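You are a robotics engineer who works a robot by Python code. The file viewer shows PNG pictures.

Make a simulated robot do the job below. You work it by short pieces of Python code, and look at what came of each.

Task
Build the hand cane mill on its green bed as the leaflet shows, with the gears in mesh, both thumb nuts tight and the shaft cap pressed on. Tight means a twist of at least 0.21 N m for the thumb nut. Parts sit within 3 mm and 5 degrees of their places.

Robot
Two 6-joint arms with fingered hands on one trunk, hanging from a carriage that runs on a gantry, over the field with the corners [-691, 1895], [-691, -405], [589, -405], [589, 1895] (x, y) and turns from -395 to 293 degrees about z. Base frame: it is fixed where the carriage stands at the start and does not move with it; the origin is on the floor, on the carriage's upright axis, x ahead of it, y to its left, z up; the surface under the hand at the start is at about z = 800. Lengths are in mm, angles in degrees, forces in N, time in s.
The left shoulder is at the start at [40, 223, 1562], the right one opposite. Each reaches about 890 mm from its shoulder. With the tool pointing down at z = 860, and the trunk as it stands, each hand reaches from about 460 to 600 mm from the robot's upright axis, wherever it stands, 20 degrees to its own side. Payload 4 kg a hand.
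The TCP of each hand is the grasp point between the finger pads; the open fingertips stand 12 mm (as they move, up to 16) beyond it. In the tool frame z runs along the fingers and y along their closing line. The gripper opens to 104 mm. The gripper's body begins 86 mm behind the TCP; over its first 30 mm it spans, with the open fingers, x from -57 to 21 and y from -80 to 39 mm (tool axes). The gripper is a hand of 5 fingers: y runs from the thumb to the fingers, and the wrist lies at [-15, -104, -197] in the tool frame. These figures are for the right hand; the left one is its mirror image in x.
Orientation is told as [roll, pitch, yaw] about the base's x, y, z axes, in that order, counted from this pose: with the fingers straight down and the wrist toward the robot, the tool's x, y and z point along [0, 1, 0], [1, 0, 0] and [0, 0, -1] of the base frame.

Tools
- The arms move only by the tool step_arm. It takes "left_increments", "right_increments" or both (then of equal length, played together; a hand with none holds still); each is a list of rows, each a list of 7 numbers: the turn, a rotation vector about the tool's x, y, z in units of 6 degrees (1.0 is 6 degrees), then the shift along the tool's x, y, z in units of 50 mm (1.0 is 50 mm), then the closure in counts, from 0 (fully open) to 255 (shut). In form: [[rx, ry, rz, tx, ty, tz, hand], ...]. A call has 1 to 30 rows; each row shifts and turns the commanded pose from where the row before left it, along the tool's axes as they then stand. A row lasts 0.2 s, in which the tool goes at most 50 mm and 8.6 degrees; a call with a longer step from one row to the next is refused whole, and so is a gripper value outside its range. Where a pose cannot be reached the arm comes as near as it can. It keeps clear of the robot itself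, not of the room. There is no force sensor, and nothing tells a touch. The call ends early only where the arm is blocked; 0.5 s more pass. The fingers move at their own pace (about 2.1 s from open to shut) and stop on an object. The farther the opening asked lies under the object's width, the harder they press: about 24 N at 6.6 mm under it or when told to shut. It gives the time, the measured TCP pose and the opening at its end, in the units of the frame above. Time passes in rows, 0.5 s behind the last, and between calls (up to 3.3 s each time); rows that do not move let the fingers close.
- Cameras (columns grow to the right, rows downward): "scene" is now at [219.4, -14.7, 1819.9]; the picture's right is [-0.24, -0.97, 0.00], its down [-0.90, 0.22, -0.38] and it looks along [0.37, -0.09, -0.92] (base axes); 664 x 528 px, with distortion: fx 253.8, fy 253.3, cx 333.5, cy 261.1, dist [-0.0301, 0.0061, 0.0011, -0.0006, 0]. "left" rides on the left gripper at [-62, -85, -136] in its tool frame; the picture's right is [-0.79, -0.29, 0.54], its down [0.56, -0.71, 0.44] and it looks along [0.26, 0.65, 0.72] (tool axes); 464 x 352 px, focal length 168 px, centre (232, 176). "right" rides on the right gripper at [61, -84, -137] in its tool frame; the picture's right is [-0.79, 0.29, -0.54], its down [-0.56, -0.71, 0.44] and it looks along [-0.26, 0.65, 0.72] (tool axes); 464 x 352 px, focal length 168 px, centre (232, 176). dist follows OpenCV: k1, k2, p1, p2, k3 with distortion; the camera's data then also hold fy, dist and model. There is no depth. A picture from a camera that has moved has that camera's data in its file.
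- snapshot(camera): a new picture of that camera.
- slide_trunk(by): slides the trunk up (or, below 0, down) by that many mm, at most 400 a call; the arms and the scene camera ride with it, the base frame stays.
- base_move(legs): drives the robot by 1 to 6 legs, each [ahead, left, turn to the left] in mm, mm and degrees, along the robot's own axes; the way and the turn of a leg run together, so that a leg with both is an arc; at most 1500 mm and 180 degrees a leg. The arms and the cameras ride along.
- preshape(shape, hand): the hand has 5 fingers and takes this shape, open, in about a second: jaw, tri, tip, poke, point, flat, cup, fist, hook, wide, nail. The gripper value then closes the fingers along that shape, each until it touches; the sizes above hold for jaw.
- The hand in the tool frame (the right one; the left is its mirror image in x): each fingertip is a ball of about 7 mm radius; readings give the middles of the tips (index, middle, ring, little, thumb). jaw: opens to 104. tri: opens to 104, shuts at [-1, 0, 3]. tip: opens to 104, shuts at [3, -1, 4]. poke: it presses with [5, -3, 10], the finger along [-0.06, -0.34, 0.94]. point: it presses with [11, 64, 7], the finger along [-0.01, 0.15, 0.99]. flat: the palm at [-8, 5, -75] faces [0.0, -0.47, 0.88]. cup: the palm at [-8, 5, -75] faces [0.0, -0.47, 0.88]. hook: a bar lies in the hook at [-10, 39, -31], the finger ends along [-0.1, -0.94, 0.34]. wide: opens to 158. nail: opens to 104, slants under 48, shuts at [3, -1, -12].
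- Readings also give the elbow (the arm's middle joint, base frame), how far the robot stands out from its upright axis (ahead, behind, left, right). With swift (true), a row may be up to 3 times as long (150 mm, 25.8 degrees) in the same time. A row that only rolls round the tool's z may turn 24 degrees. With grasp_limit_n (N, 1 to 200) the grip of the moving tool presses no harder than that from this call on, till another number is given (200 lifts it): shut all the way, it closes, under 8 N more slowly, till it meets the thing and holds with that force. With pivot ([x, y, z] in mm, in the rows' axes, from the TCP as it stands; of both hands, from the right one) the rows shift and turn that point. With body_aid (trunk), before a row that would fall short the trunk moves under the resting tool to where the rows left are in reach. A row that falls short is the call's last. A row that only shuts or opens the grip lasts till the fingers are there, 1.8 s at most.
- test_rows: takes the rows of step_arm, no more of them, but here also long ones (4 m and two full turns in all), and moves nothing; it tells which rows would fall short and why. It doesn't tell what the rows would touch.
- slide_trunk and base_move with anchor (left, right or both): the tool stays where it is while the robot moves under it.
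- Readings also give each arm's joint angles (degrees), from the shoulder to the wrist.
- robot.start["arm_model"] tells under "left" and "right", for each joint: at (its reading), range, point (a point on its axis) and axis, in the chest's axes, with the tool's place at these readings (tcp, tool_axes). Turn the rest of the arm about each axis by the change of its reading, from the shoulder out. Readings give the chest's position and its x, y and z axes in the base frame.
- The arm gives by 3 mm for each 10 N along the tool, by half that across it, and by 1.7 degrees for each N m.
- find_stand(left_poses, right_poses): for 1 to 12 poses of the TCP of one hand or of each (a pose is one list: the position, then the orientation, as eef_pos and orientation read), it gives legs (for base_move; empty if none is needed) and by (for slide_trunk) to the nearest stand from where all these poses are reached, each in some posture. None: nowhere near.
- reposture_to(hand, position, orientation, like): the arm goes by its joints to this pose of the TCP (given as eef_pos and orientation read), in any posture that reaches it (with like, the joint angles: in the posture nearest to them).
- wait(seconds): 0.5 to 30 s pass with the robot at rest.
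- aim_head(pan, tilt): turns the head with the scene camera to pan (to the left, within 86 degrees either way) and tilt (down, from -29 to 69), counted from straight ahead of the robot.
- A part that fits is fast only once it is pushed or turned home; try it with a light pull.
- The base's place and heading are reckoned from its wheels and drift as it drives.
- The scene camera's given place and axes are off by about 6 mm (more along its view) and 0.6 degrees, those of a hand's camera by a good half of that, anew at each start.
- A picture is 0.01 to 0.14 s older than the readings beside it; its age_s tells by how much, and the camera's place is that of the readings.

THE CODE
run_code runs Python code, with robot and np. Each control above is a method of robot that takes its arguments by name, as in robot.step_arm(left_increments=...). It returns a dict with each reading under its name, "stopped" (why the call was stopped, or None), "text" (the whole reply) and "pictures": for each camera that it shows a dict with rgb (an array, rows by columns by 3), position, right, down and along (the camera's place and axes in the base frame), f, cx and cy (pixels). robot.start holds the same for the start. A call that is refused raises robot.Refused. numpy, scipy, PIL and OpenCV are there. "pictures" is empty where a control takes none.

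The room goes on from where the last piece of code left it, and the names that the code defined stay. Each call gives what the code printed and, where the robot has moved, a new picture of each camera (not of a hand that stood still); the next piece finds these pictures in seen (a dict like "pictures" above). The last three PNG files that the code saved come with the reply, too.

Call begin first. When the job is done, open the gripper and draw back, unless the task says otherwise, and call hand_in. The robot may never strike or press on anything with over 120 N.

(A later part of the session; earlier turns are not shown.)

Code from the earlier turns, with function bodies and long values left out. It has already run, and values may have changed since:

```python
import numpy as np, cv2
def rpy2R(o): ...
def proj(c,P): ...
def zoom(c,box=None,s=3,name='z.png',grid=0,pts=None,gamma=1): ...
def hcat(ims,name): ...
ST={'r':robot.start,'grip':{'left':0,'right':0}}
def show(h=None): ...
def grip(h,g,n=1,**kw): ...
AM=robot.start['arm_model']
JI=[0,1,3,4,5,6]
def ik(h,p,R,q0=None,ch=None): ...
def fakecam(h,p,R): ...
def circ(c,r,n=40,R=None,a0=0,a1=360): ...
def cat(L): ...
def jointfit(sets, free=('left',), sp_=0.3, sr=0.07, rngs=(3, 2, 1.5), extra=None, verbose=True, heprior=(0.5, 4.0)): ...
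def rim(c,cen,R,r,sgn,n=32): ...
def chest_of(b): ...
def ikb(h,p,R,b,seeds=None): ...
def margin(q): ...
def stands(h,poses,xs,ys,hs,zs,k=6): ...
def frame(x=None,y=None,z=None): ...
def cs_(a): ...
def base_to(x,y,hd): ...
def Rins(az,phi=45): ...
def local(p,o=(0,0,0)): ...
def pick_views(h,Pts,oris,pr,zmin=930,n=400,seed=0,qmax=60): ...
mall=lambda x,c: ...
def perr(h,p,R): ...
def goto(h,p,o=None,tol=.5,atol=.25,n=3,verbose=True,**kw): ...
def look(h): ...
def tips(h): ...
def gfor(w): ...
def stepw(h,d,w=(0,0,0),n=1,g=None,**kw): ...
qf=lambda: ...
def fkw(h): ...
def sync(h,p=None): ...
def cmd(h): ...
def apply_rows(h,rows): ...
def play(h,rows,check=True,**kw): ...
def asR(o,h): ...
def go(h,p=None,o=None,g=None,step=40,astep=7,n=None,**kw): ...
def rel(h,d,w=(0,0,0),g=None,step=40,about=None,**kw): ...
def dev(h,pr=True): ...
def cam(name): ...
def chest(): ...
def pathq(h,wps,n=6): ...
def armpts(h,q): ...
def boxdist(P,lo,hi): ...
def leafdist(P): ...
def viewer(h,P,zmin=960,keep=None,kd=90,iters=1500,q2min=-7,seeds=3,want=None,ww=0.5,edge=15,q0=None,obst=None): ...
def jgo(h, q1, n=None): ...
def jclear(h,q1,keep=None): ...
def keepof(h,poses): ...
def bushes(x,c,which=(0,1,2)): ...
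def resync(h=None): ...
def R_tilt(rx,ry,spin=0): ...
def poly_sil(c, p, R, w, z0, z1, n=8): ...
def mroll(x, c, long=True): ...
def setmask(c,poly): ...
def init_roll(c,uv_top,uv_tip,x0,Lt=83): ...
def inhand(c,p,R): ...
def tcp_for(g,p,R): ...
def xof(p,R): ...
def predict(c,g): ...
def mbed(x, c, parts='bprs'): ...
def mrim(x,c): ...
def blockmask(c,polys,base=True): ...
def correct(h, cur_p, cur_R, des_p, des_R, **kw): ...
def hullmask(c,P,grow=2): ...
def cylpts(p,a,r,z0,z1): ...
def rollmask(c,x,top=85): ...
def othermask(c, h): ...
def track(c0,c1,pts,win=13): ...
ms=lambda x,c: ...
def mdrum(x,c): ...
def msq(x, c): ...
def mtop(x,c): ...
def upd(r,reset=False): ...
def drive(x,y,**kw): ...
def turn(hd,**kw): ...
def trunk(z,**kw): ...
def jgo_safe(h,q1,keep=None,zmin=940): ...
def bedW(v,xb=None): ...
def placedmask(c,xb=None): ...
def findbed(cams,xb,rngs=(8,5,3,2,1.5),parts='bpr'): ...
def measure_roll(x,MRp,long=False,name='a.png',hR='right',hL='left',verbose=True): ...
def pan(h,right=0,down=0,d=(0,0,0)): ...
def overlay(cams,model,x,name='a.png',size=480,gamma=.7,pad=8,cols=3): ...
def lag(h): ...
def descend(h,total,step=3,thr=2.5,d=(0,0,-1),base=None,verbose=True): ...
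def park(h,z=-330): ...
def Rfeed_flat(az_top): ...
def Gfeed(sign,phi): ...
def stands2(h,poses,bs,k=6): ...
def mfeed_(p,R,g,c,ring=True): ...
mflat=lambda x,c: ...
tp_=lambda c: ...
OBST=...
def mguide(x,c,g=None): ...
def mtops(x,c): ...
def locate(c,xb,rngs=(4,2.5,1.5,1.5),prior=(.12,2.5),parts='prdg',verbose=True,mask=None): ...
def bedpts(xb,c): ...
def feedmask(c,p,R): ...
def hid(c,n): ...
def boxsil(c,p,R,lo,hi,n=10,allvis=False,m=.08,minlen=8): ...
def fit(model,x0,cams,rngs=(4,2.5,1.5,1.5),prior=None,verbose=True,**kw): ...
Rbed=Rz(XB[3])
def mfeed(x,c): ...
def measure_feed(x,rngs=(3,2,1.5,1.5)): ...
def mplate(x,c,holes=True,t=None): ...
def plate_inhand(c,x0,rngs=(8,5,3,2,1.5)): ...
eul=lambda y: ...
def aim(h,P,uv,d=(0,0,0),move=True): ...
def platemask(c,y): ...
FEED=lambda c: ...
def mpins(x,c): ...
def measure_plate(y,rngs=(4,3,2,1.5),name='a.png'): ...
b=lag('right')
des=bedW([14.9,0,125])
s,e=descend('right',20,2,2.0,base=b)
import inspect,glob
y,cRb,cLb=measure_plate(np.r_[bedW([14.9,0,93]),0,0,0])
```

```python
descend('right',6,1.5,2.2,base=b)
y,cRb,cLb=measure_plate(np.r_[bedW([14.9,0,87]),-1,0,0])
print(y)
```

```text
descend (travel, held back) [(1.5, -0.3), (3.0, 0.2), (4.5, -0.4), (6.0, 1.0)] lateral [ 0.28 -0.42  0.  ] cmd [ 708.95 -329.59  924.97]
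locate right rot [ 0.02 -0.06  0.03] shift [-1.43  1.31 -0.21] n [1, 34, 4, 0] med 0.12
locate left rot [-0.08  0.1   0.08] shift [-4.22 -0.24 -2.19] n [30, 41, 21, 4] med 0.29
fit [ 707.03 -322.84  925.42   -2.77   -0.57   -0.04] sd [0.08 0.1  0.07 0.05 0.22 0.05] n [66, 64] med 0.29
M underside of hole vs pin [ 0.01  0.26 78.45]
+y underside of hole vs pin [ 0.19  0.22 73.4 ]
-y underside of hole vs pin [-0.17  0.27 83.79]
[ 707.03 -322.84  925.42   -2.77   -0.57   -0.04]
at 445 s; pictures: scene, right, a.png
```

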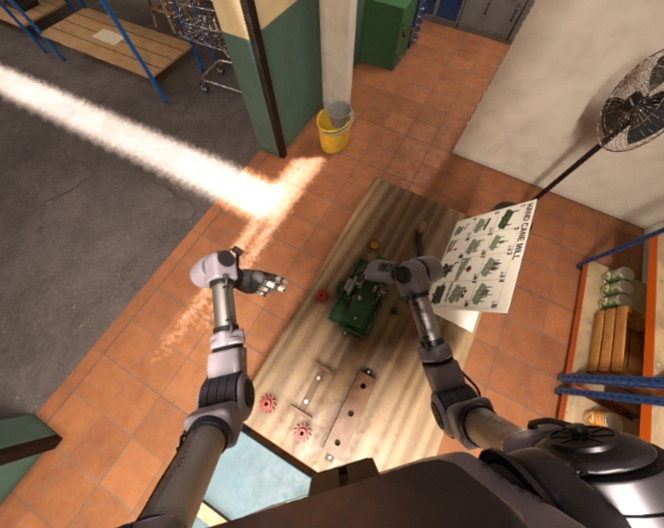

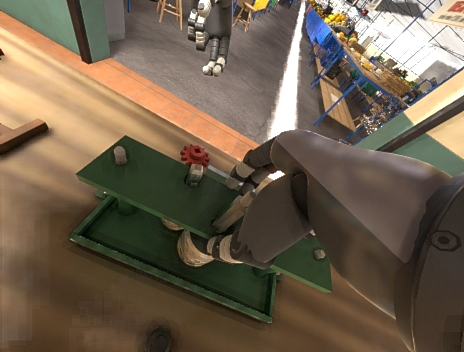

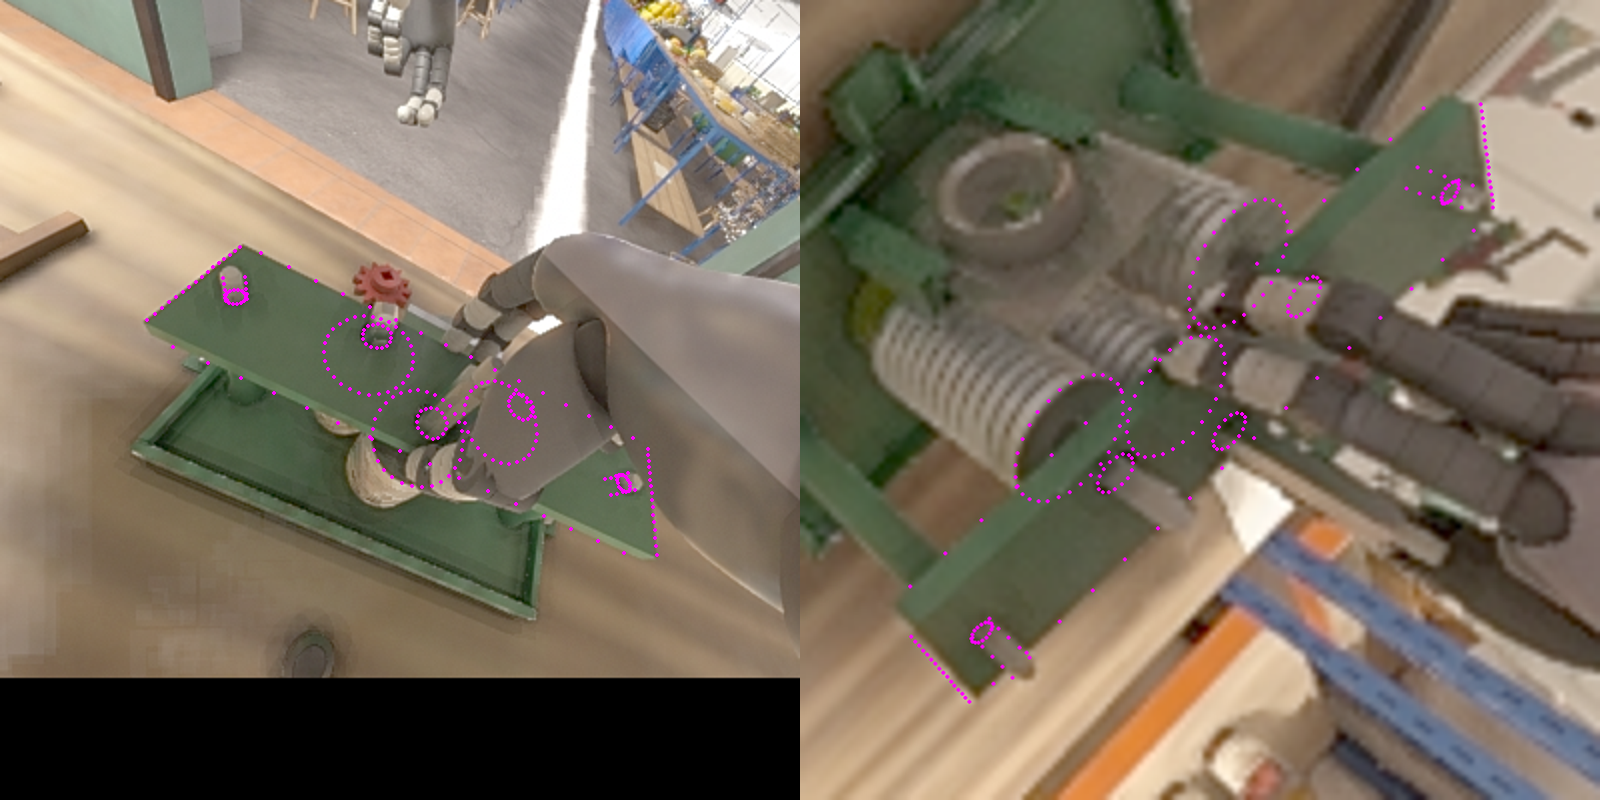

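```python
P=bedW([14.9,107.5,74.5])
for k in range(4):
    rel('right',[0,0,0],[0.6,0,0],about=P); e=lag('right')-b; print(e, dev('right',False)[2])
    if e[2]>2.6: break
y,cRb,cLb=measure_plate(np.r_[bedW([14.9,0,85.3]),-1,0,0])
print(y)
```

```text
[ 0.83 -0.31  1.69] [-0.16 -0.07  0.05]
[ 0.31 -0.15  1.27] [ 0.03 -0.37  0.26]
[0.86 0.1  2.3 ] [-0.87 -0.37  0.25]
[0.88 0.32 3.62] [-1.17 -0.47  0.15]
locate right rot [-0.05 -0.1   0.08] shift [-1.31  1.06  0.33] n [0, 33, 4, 0] med 0.15
locate left rot [-0.11  0.17  0.02] shift [-4.7  -0.11 -2.95] n [28, 42, 20, 5] med 0.25
fit [ 707.67 -324.76  923.05   -0.92    1.53    0.31] sd [0.09 0.11 0.07 0.06 0.24 0.06] n [59, 70] med 0.33
M underside of hole vs pin [ 0.29 -1.43 76.61]
+y underside of hole vs pin [-0.27 -1.28 74.49]
-y underside of hole vs pin [ 0.84 -1.44 77.93]
[ 707.67 -324.76  923.05   -0.92    1.53    0.31]
at 448 s; pictures: scene, a.png
```

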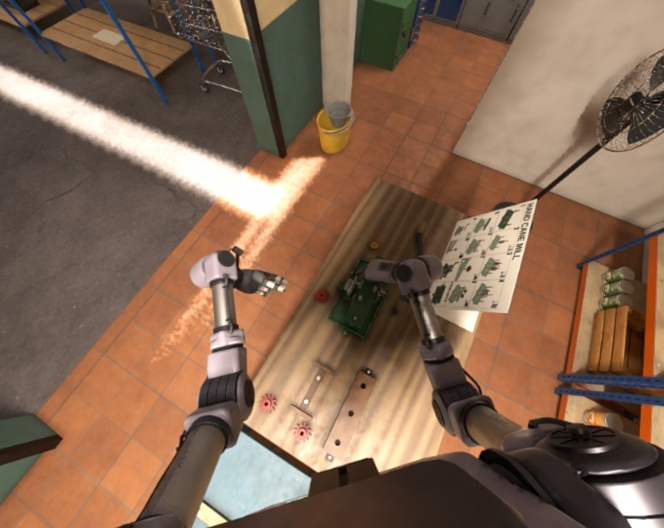

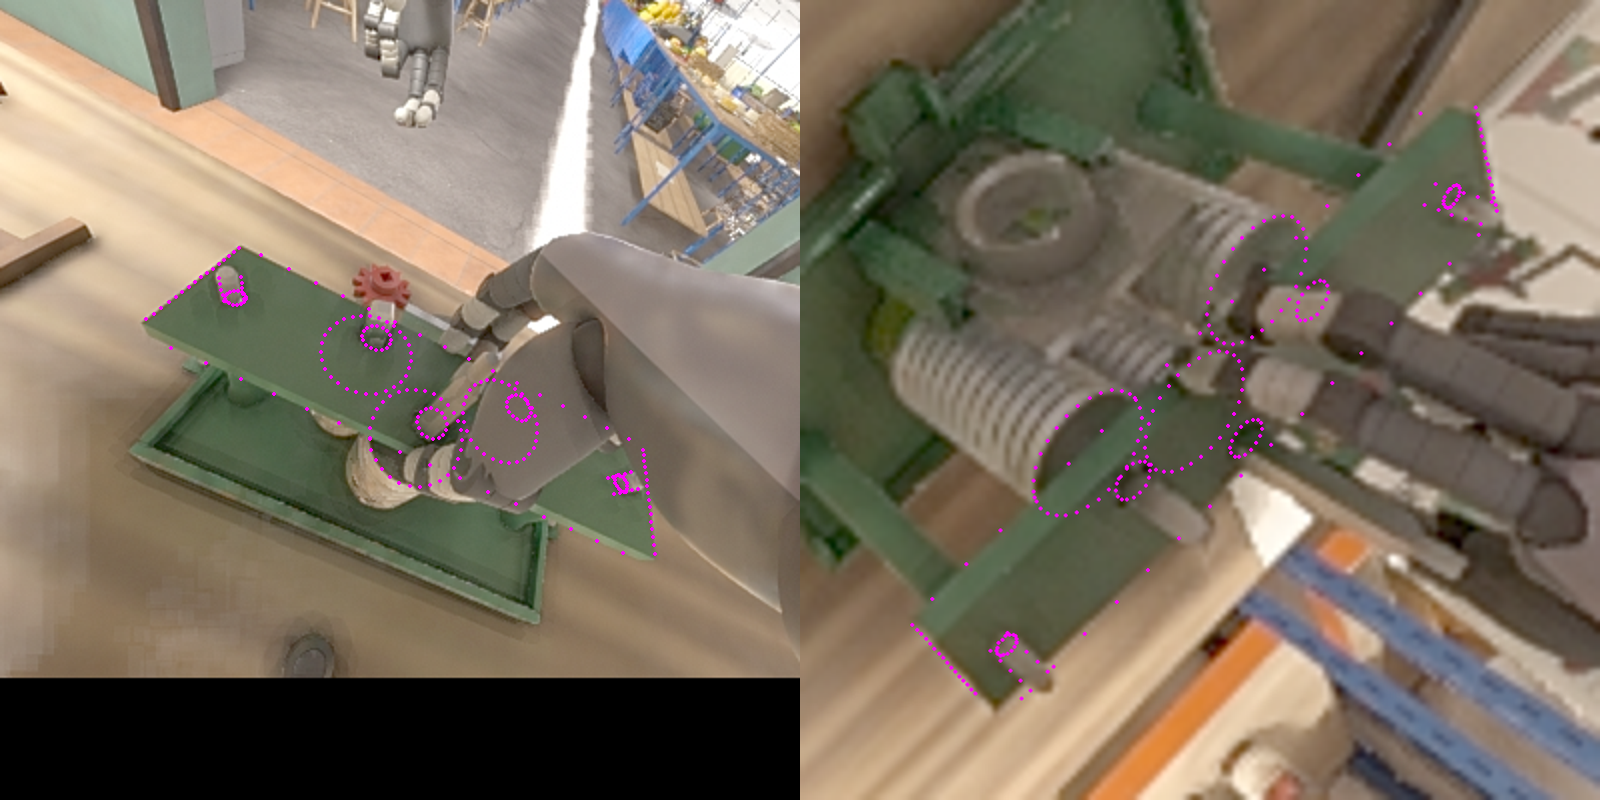

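```python
rel('right',[0,0,2.5]); dev('right')
grip('right',gfor(62)); grip('right',gfor(72)); dev('right'); print(ST['r']['right_fingertips'])
rel('right',[0,0,20],step=10); dev('right')
rel('right',[0,0,80],step=20); dev('right')
y,cRb,cLb=measure_plate(np.r_[bedW([14.9,0,85.3]),0,0,0])
print(y)
```

```text
cmd [ 708.95 -330.07  922.71] meas-cmd [0.95 1.67 0.89] fk-cmd [0.47 0.98 1.17] rot [-0.47 -0.38  0.16] w 45.5
cmd [ 708.89 -330.07  922.83] meas-cmd [ 0.71 -1.33  1.07] fk-cmd [1.56 0.18 1.94] rot [-0.36 -0.68 -0.14] w 71.8
[[9.3, 43.4, 4.4], [-10.6, 43.5, 4.2], [-25.8, -7.3, -54.1], [-42.8, -9.1, -62.1], [0.0, -44.5, 3.1]]
cmd [ 708.96 -329.94  942.84] meas-cmd [ 1.94 -0.56 -1.44] fk-cmd [ 1.35  0.94 -0.93] rot [ 0.15 -0.28  0.16] w 71.9
cmd [ 708.96 -329.94 1022.84] meas-cmd [ 1.54  0.64 -1.54] fk-cmd [ 0.42  1.33 -1.19] rot [ 0.15 -0.28  0.16] w 71.9
locate right rot [0.15 0.07 0.13] shift [-3.17  1.59  0.48] n [0, 44, 6, 9] med 0.28
locate left rot [-0.11  0.16 -0.02] shift [-4.12  0.22 -2.67] n [30, 40, 22, 5] med 0.28
fit [ 706.75 -323.98  919.76    0.35   -0.25   -0.46] sd [0.09 0.1  0.08 0.06 0.25 0.07] n [69, 73] med 0.26
M underside of hole vs pin [-0.32 -0.23 72.85]
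+y underside of hole vs pin [ 0.6  -0.26 73.56]
-y underside of hole vs pin [-1.25 -0.45 72.26]
[ 706.75 -323.98  919.76    0.35   -0.25   -0.46]
at 453 s; pictures: scene, right, a.png
```

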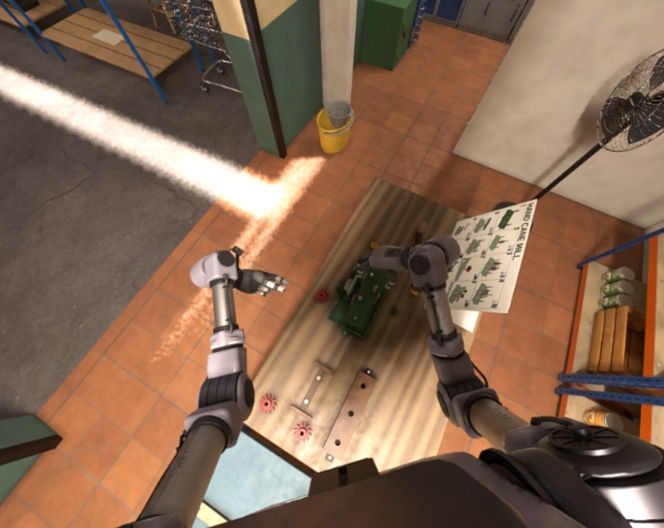

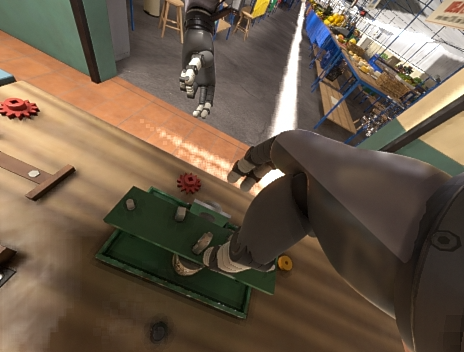

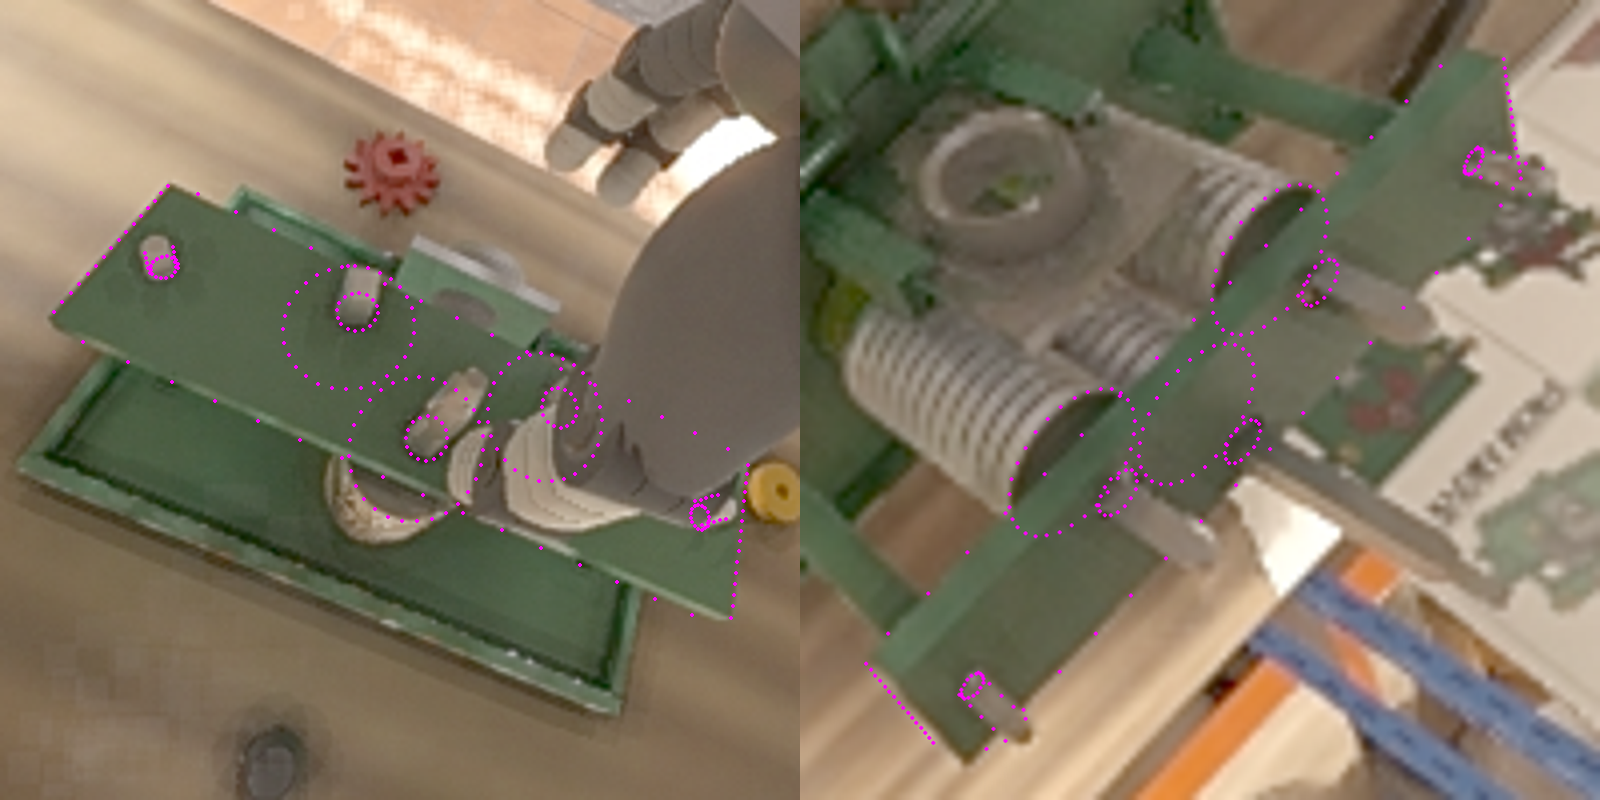

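```python
PLATE=y.copy()
print(np.array(AM['right']['range']))
def yawrange(h,ah,sd,dz,y0=None,step=10,tilt=None):
    # tool vertical, TCP at (ah, sd) from axis, dz below the chest
    b_=(0,0,0,0); s=-1 if h=='right' else 1; p=np.array([ah,s*sd,-dz]); y0=-s*30 if y0 is None else y0
    q0,e=ikb(h,p,rpy2R([0,0,y0]),b_)
    if e>1 or margin(q0)<0: return None
    lim=[]
    for sg in(-1,1):
        q=q0; a=y0
        while abs(a-y0)<330:
            q2,e=ik(h,p,rpy2R([0,0,a+sg*step]),q,chest_of(b_))
            if e>1 or margin(q2)<1 or np.abs(q2-q).max()>40: break
            q=q2; a+=sg*step
        lim.append((a,np.round(q[JI]).astype(int)))
    return lim
import time; t0=time.time()
for dz in(530,620,700,760):
  for ah in(150,250,350,450):
    for sd in(200,280,360):
        r=yawrange('right',ah,sd,dz)
        if r: print(dz,ah,sd,r[1][0]-r[0][0],r)
print(time.time()-t0)
```

```text
[[ -66.  170.]
 [ -23.  147.]
 [   0.    0.]
 [   2.  144.]
 [-164.  164.]
 [-115.  115.]
 [-172.  172.]]
530 250 200 70 [(30, array([-37,  -5, 129,  18, -62, -38])), (100, array([ -18,    8,  121,   46, -104,  -87]))]
530 350 200 80 [(20, array([-20,  -9, 119,   8, -64, -27])), (100, array([  -1,    6,  105,   44, -107,  -88]))]
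530 350 280 130 [(-20, array([-22,  -6, 114, -18, -57,  21])), (110, array([   2,   18,   99,   56, -109,  -97]))]
530 350 360 230 [(-120, array([   2,   -2,   89,  -35, -108,  114])), (110, array([   3,   30,   92,   66, -105, -102]))]
530 450 200 90 [(20, array([ -4,  -7, 104,   7, -66, -23])), (110, array([  20,    3,   79,   39, -109, -101]))]
530 450 280 140 [(-30, array([ -4,  -7,  98, -26, -62,  33])), (110, array([  21,   13,   75,   48, -109, -105]))]
530 450 360 240 [(-130, array([  22,   -1,   63,  -30, -109,  127])), (110, array([  25,   21,   66,   53, -108, -112]))]
620 250 200 110 [(20, array([-34,  -7, 111,  14, -43, -33])), (130, array([  -8,   -1,   95,   28, -110, -126]))]
620 250 280 170 [(-40, array([-33,  -9,  99, -43, -41,  60])), (130, array([  -8,   12,   93,   41, -108, -126]))]
620 250 360 290 [(-150, array([  -6,    2,   83,  -17, -109,  149])), (140, array([  -5,   20,   86,   44, -110, -139]))]
620 350 200 110 [(20, array([-19,  -6, 101,  11, -49, -29])), (130, array([   9,   -1,   75,   28, -108, -126]))]
620 350 280 170 [(-40, array([-18,  -8,  91, -40, -47,  56])), (130, array([  10,    9,   73,   37, -108, -130]))]
620 350 360 300 [(-160, array([  14,    3,   61,  -11, -109,  158])), (140, array([  15,   15,   62,   35, -110, -146]))]
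620 450 200 140 [(10, array([ -4,  -8,  86,   0, -46, -13])), (150, array([  45,   -4,   14,   17,  -91, -151]))]
620 450 280 190 [(-60, array([  3,  -9,  70, -48, -60,  79])), (130, array([  38,    7,   29,   30,  -95, -140]))]
620 450 360 260 [(-150, array([ 38,   1,  20, -17, -91, 154])), (110, array([  42,   16,   19,   42,  -87, -135]))]
700 150 360 130 [(30, array([-40,  26,  92,  68, -25, -64])), (160, array([ -13,   13,   77,   24, -100, -165]))]
700 250 200 150 [(10, array([-29,  -8,  90,   6, -25, -21])), (160, array([   2,   -7,   64,    6, -101, -158]))]
700 250 280 220 [(-60, array([-24,  -8,  75, -59, -44,  97])), (160, array([   3,    2,   64,   14, -102, -162]))]
700 250 360 310 [(-160, array([  2,   3,  60, -10, -97, 161])), (150, array([   5,   13,   60,   28,  -99, -159]))]
700 350 200 160 [(10, array([-15,  -7,  80,   3, -30, -16])), (170, array([  27,   -7,   27,    3,  -90, -165]))]
700 350 280 230 [(-70, array([ -6,  -9,  62, -56, -55, 102])), (160, array([  28,    2,   27,   13,  -90, -165]))]
700 350 360 280 [(-160, array([ 25,   2,  26, -11, -86, 162])), (120, array([  31,   15,   18,   40,  -82, -148]))]
700 450 200 100 [(-10, array([  1,  -9,  57, -33, -25,  33])), (90, array([  32,    3,   26,   44,  -66, -113]))]
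700 450 280 180 [(-100, array([ 29,  -8,  14, -49, -64, 135])), (80, array([  34,   11,   19,   53,  -64, -115]))]
700 450 360 160 [(-100, array([ 28,  -1,  16, -44, -61, 129])), (60, array([  31,   18,   20,   64,  -57, -107]))]
760 150 200 150 [(10, array([-34,  -6,  79,  24, -10, -38])), (160, array([  -7,   -7,   60,    6,  -88, -161]))]
760 150 280 150 [(10, array([-34,   5,  80,  41, -12, -43])), (160, array([  -6,    2,   60,   14,  -89, -165]))]
760 150 360 140 [(10, array([-33,  17,  77,  65, -13, -57])), (150, array([  -4,   12,   55,   28,  -87, -164]))]
760 250 200 160 [(10, array([-22,  -6,  73,  11, -15, -24])), (170, array([  13,   -8,   34,    1,  -84, -166]))]
760 250 280 160 [(0, array([-22,   1,  69,   3, -11,  -2])), (160, array([  14,    2,   35,   13,  -84, -166]))]
760 250 360 120 [(0, array([-21,  11,  69,  28, -13, -18])), (120, array([  18,   16,   24,   45,  -76, -153]))]
760 350 200 90 [(10, array([ -8,  -6,  61,   7, -17, -18])), (100, array([  23,    3,   25,   44,  -65, -127]))]
760 350 280 80 [(0, array([ -8,   1,  59,   3, -14,  -2])), (80, array([  16,   12,   34,   57,  -62, -117]))]
760 350 360 70 [(-10, array([ -6,   7,  53,  -2, -11,  15])), (60, array([  19,   19,   24,   73,  -54, -116]))]
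760 450 200 30 [(10, array([ 11,  -5,  38,   7, -13, -17])), (40, array([ 19,   1,  34,  49, -33, -78]))]
760 450 280 30 [(0, array([ 12,   1,  36,   4, -11,  -4])), (30, array([ 19,   8,  32,  57, -30, -76]))]
28.761297941207886
at 453 s; pictures: none, as the robot has not moved
```

```python
print(OBST)
pathq('right',[([740,-520,1030],[0,0,-10]),([760,-535,900],[0,0,-10])],4)
c=fakecam('right',[760,-535,900],rpy2R([0,0,-10])); print(c['position'],proj(c,[770,-533,815]),proj(c,[557,-434,815]))
import pickle
```

```text
[([330, 250, 800], [680, 620, 960]), ([645, -460, 800], [800, -190, 950]), ([680, -335, 800], [705, -312, 992]), ([615, -700, 800], [655, -660, 892])]
[  6  11 111  41 -92 -30] 0.0 | [ 11  12 105  40 -89 -31] 0.0 | [ 17  13  97  38 -85 -33] 0.0 | [ 22  14  89  36 -81 -35] 0.0 | 
[ 23  13  83  35 -77 -39] 0.0 | [ 24  11  76  35 -72 -43] 0.0 | [ 26  10  67  35 -66 -47] 0.0 | [ 29  10  57  37 -60 -51] 0.0 | 
[ 687.87 -460.34 1037.  ] [197.62 220.98] [-142.28  615.81]
at 453 s; pictures: none, as the robot has not moved
```

```python
go('right',[745,-520,1030],[0,0,-10]); 
go('right',[765,-530,920],[0,0,-10]); c1=look('right')
go('right',[790,-550,865],[0,0,-10]); c2=look('right')
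ims=[]
for c in(c1,c2):
    u,v=proj(c,[770,-533,812]); ims.append(zoom(c,(u-30,v-30,u+30,v+30),12,None,grid=0))
hcat(ims,'a.png')
```

```text
at 458 s; pictures: scene, right, a.png
```

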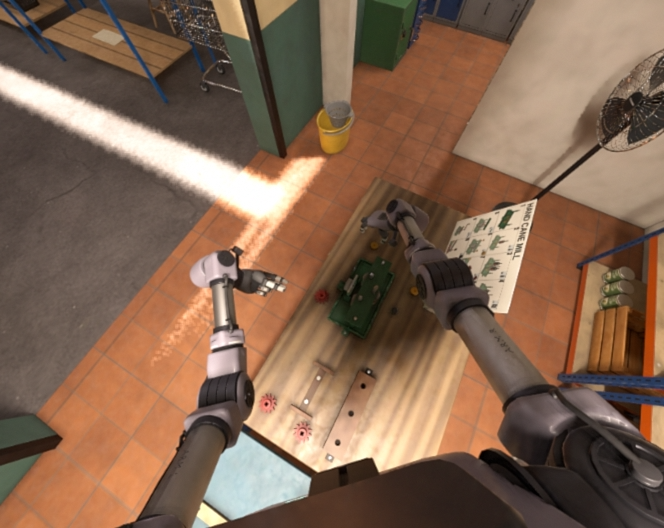

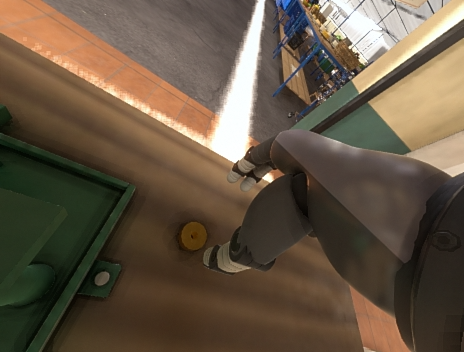

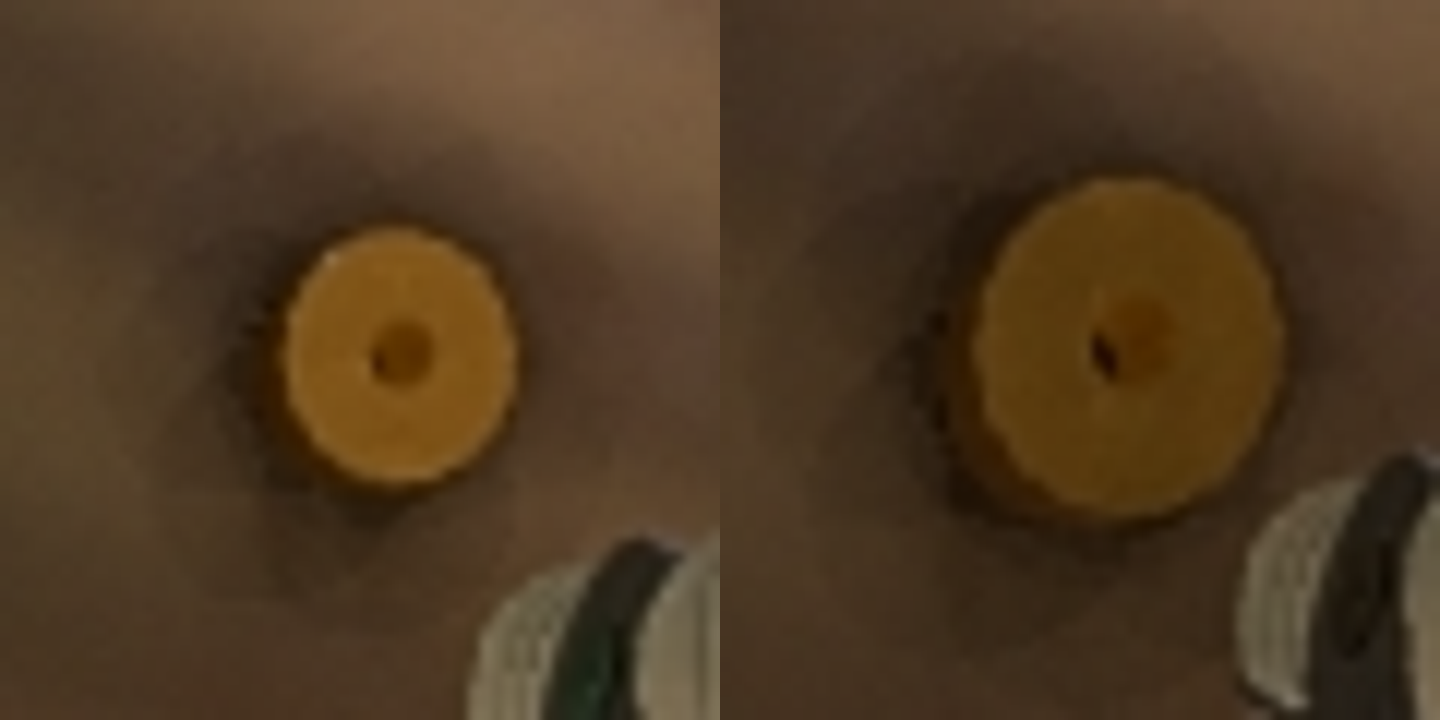

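```python
go('right',[720,-535,900],[0,-25,-5]); c3=look('right')
go('right',[770,-510,890],[0,0,40]) if False else None
go('right',[800,-560,900],[0,0,-10]); c4=look('right')
YEL=dict(chan=[.6,.4,-.6],thr=2)
def mnut(x,c,side=True,hole=True):
    p=np.array(x[:3]); r,L,rh=x[3:6]
    M=[circ(p,r,40)]
    if hole: M+=[circ(p,rh,12)]
    if side: M+=[rim(c,p-[0,0,L],np.eye(3),r,-1)]
    return cat(M)
x=fit(lambda x,c:circ(x[:3],x[3],40),[770,-533,817,15.5],[c1,c2,c3,c4],rngs=(4,3,2,1.5),prior=[5,5,5,2],**YEL)
x=fit(mnut,np.r_[x,15,4],[c1,c2,c3,c4],rngs=(2,1.5,1.5),prior=[5,5,5,2,5,1],**YEL)
overlay([c1,c2,c3,c4],mnut,x,'a.png',size=600,gamma=.55,cols=2)
```

```text
fit [ 771.08 -534.92  819.05   14.88] sd [0.09 0.1  0.25 0.04] n [40, 40, 33, 40] med 0.19
fit [ 771.18 -535.11  818.64   14.87    9.6     3.92] sd [0.08 0.08 0.2  0.04 0.31 0.08] n [54, 54, 53, 56] med 0.21
at 462 s; pictures: scene, right, a.png
```

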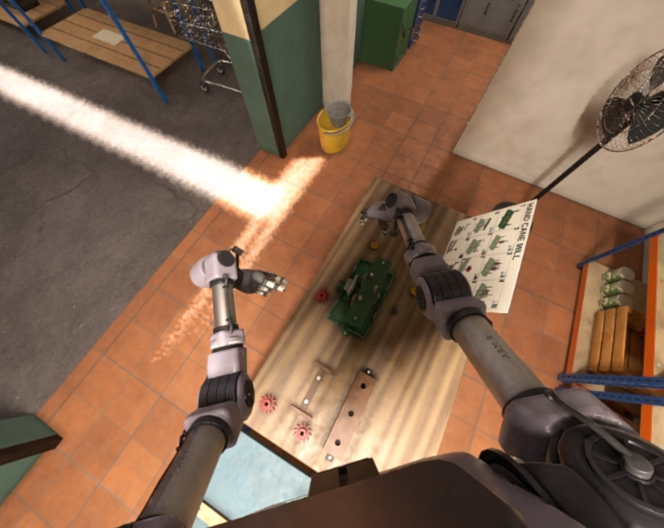

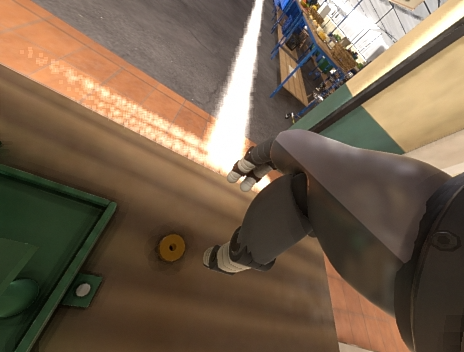

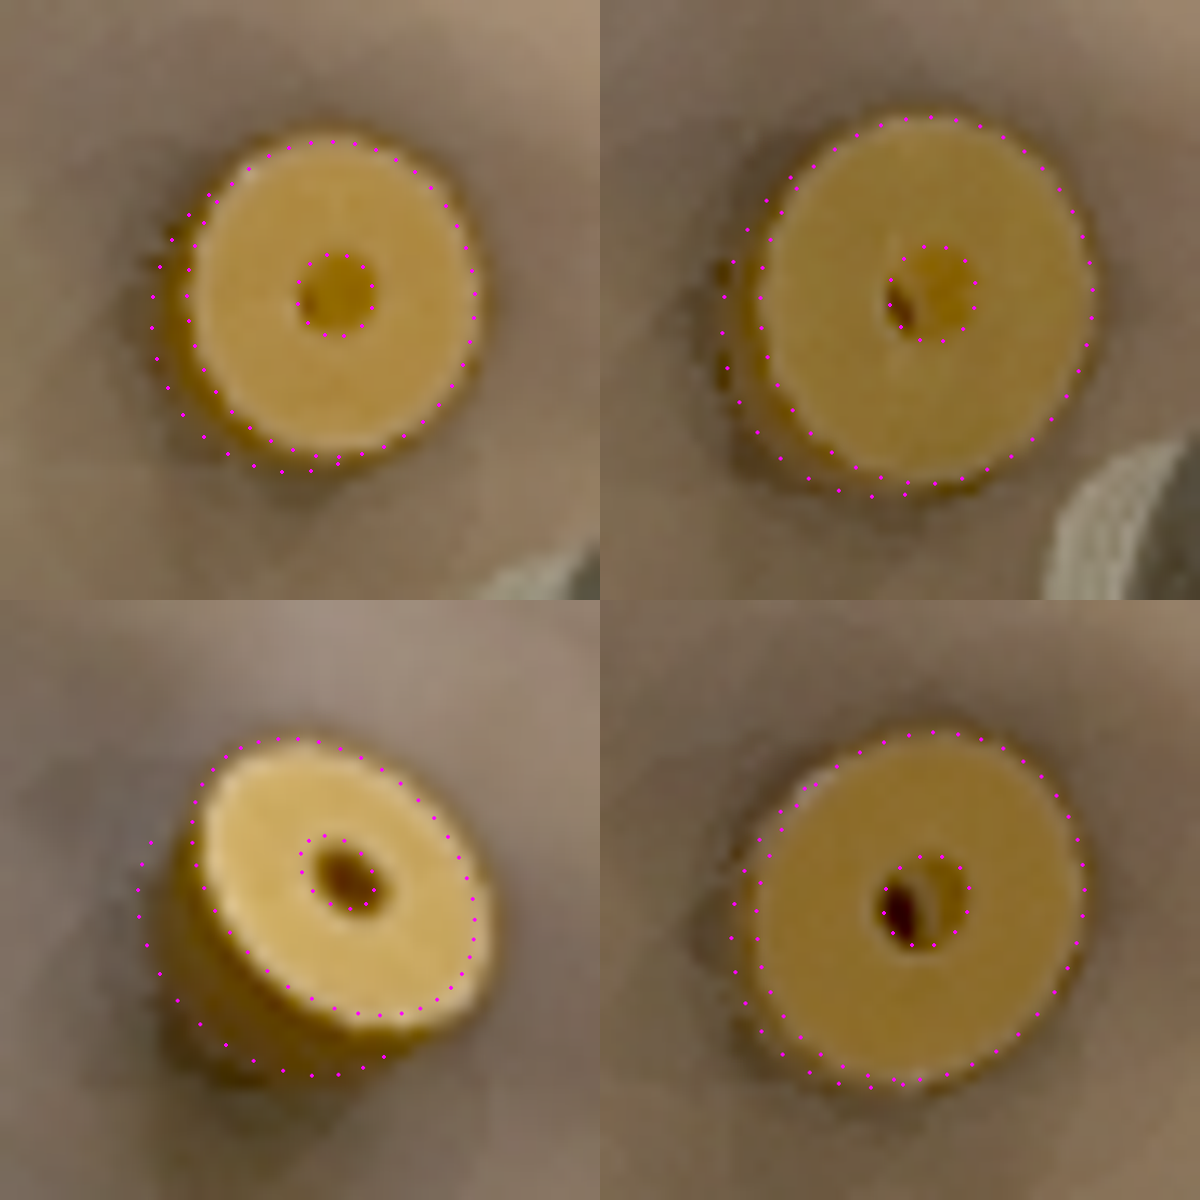

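```python
go('right',[700,-545,880],[0,-48,-5]); c5=look('right'); print(c5['position'])
u,v=proj(c5,[771,-535,812]); zoom(c5,(u-30,v-30,u+30,v+30),14,'b.png',gamma=.55)
_,X,CC=jointfit([dict(cams=[c1,c2,c3,c4,c5],items=[(lambda x,c:mnut(x,c),np.r_[x[:4],12,4],[5,5,5,2,5,1],YEL)])],free=(),sp_=0.7,rngs=(3,2,1.5,1.5))
print(X); overlay(CC[0],mnut,X[0][0],'a.png',size=500,gamma=.55,cols=3)
```

```text
Traceback (most recent call last):
  File "code125", line 1, in <module>
    go('right',[700,-545,880],[0,-48,-5]); c5=look('right'); print(c5['position'])
    ~~^^^^^^^^^^^^^^^^^^^^^^^^^^^^^^^^^^^
Short: right hand would fall short: row 6, 7 (row 6: the arm is stretched; short by 16.0 mm and 7.0 degrees; the last pose is in reach with the trunk moved by -150.0 mm; with body_aid the robot looks for a place from which the rows are in reach)
right fingertips at the last pose, as now bent (base frame): [[732.0, -537.0, 910.0], [731.0, -556.0, 910.0], [652.0, -565.0, 912.0], [644.0, -580.0, 915.0], [67
at 462 s; pictures: scene
```

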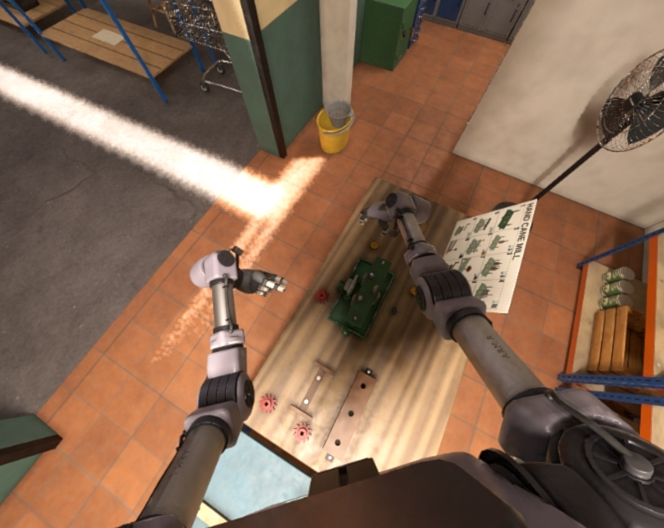

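```python
cL=cam('left'); u,v=proj(cL,[771,-535,812]); print(u,v,cL['position'])
a=zoom(cL,(u-20,v-20,u+20,v+20),14,None,gamma=.55)
u,v=proj(c3,[771,-535,812]); b_=zoom(c3,(u-20,v-20,u+20,v+20),14,None,gamma=.45); hcat([a,b_],'b.png')
_,X,CC=jointfit([dict(cams=[c1,c2,c3,c4],items=[(lambda x,c:mnut(x,c),np.r_[x[:4],12,4],[5,5,5,2,5,1],YEL)])],free=(),sp_=0.7,rngs=(3,2,1.5,1.5))
print(X); overlay(CC[0],mnut,X[0][0],'a.png',size=400,gamma=.55,cols=4)
```

```text
350.4928758495951 129.53012760770247 [1065.91 -194.05 1095.36]
med 0.11070305295461762
[[-0.02 -0.   -0.    0.03  0.31 -0.14]
 [-0.01  0.01 -0.    0.3   0.15 -0.15]
 [ 0.01 -0.04  0.01 -0.87 -0.33  0.1 ]
 [ 0.    0.02 -0.01  0.49 -0.04  0.16]]
[[array([ 771.37, -535.66,  817.8 ,   14.98,    8.83,    3.85])]]
at 462 s; pictures: b.png, a.png
```

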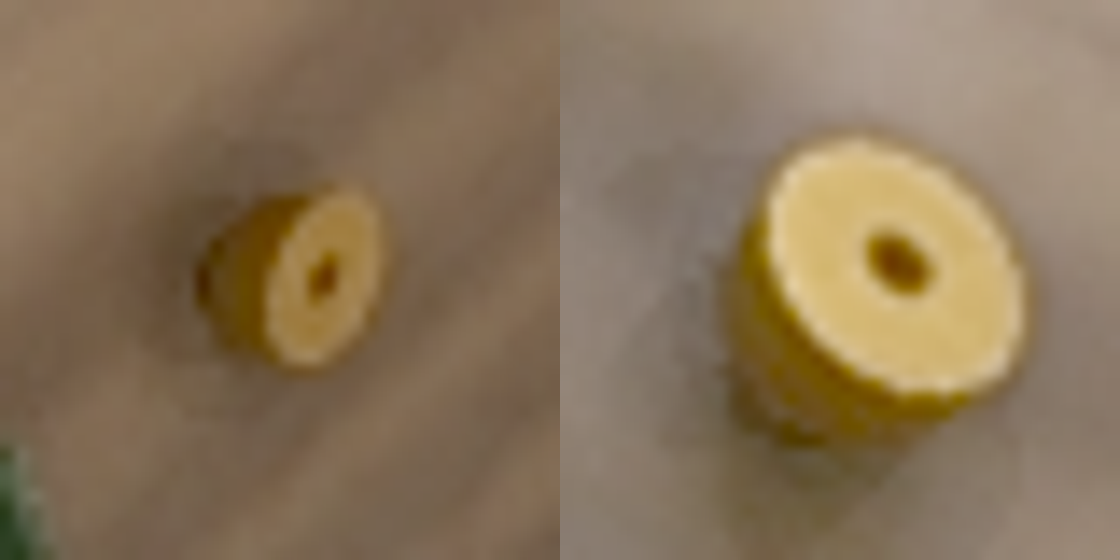

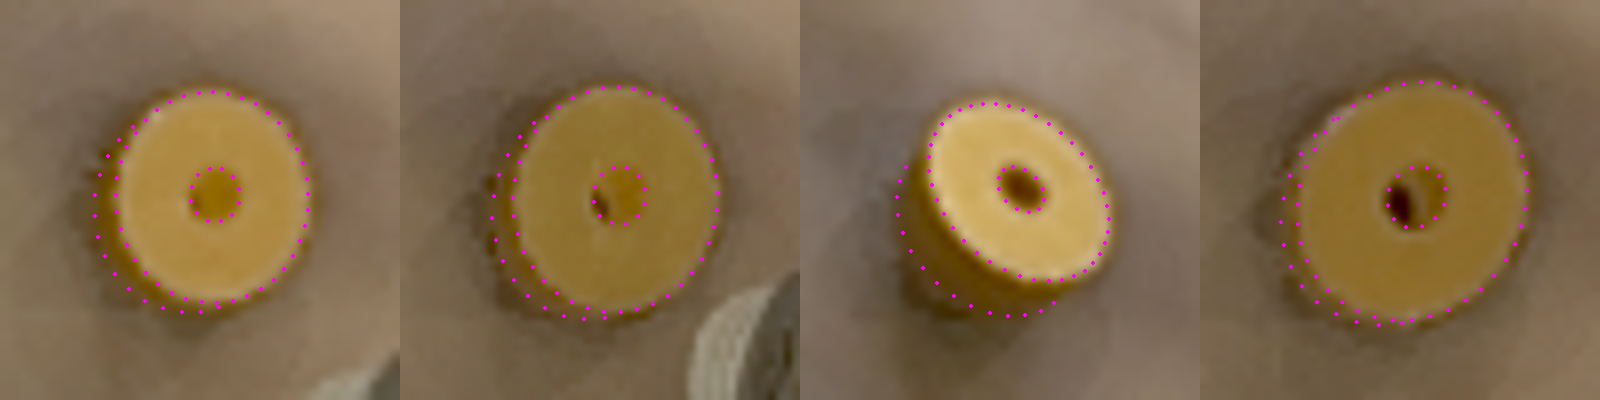

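```python
import os
print(os.getcwd()); fs=sorted(glob.glob('*'),key=os.path.getmtime); print([f for f in fs if not f.startswith('lib')][:80], len(fs))
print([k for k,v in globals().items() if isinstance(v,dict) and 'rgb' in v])
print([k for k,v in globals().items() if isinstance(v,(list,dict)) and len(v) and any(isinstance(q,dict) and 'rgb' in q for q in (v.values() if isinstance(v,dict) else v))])
```

```text
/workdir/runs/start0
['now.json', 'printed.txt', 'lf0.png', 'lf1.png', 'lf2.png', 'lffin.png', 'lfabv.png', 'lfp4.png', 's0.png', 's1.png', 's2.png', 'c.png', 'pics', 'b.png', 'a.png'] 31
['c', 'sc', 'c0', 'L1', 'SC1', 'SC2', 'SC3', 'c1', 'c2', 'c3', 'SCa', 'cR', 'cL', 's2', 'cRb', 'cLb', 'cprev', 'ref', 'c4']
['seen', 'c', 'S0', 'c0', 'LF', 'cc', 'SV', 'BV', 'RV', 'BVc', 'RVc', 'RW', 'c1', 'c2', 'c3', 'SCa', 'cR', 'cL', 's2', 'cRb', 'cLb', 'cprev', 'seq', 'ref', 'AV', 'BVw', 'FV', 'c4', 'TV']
at 462 s; pictures: none, as the robot has not moved
```

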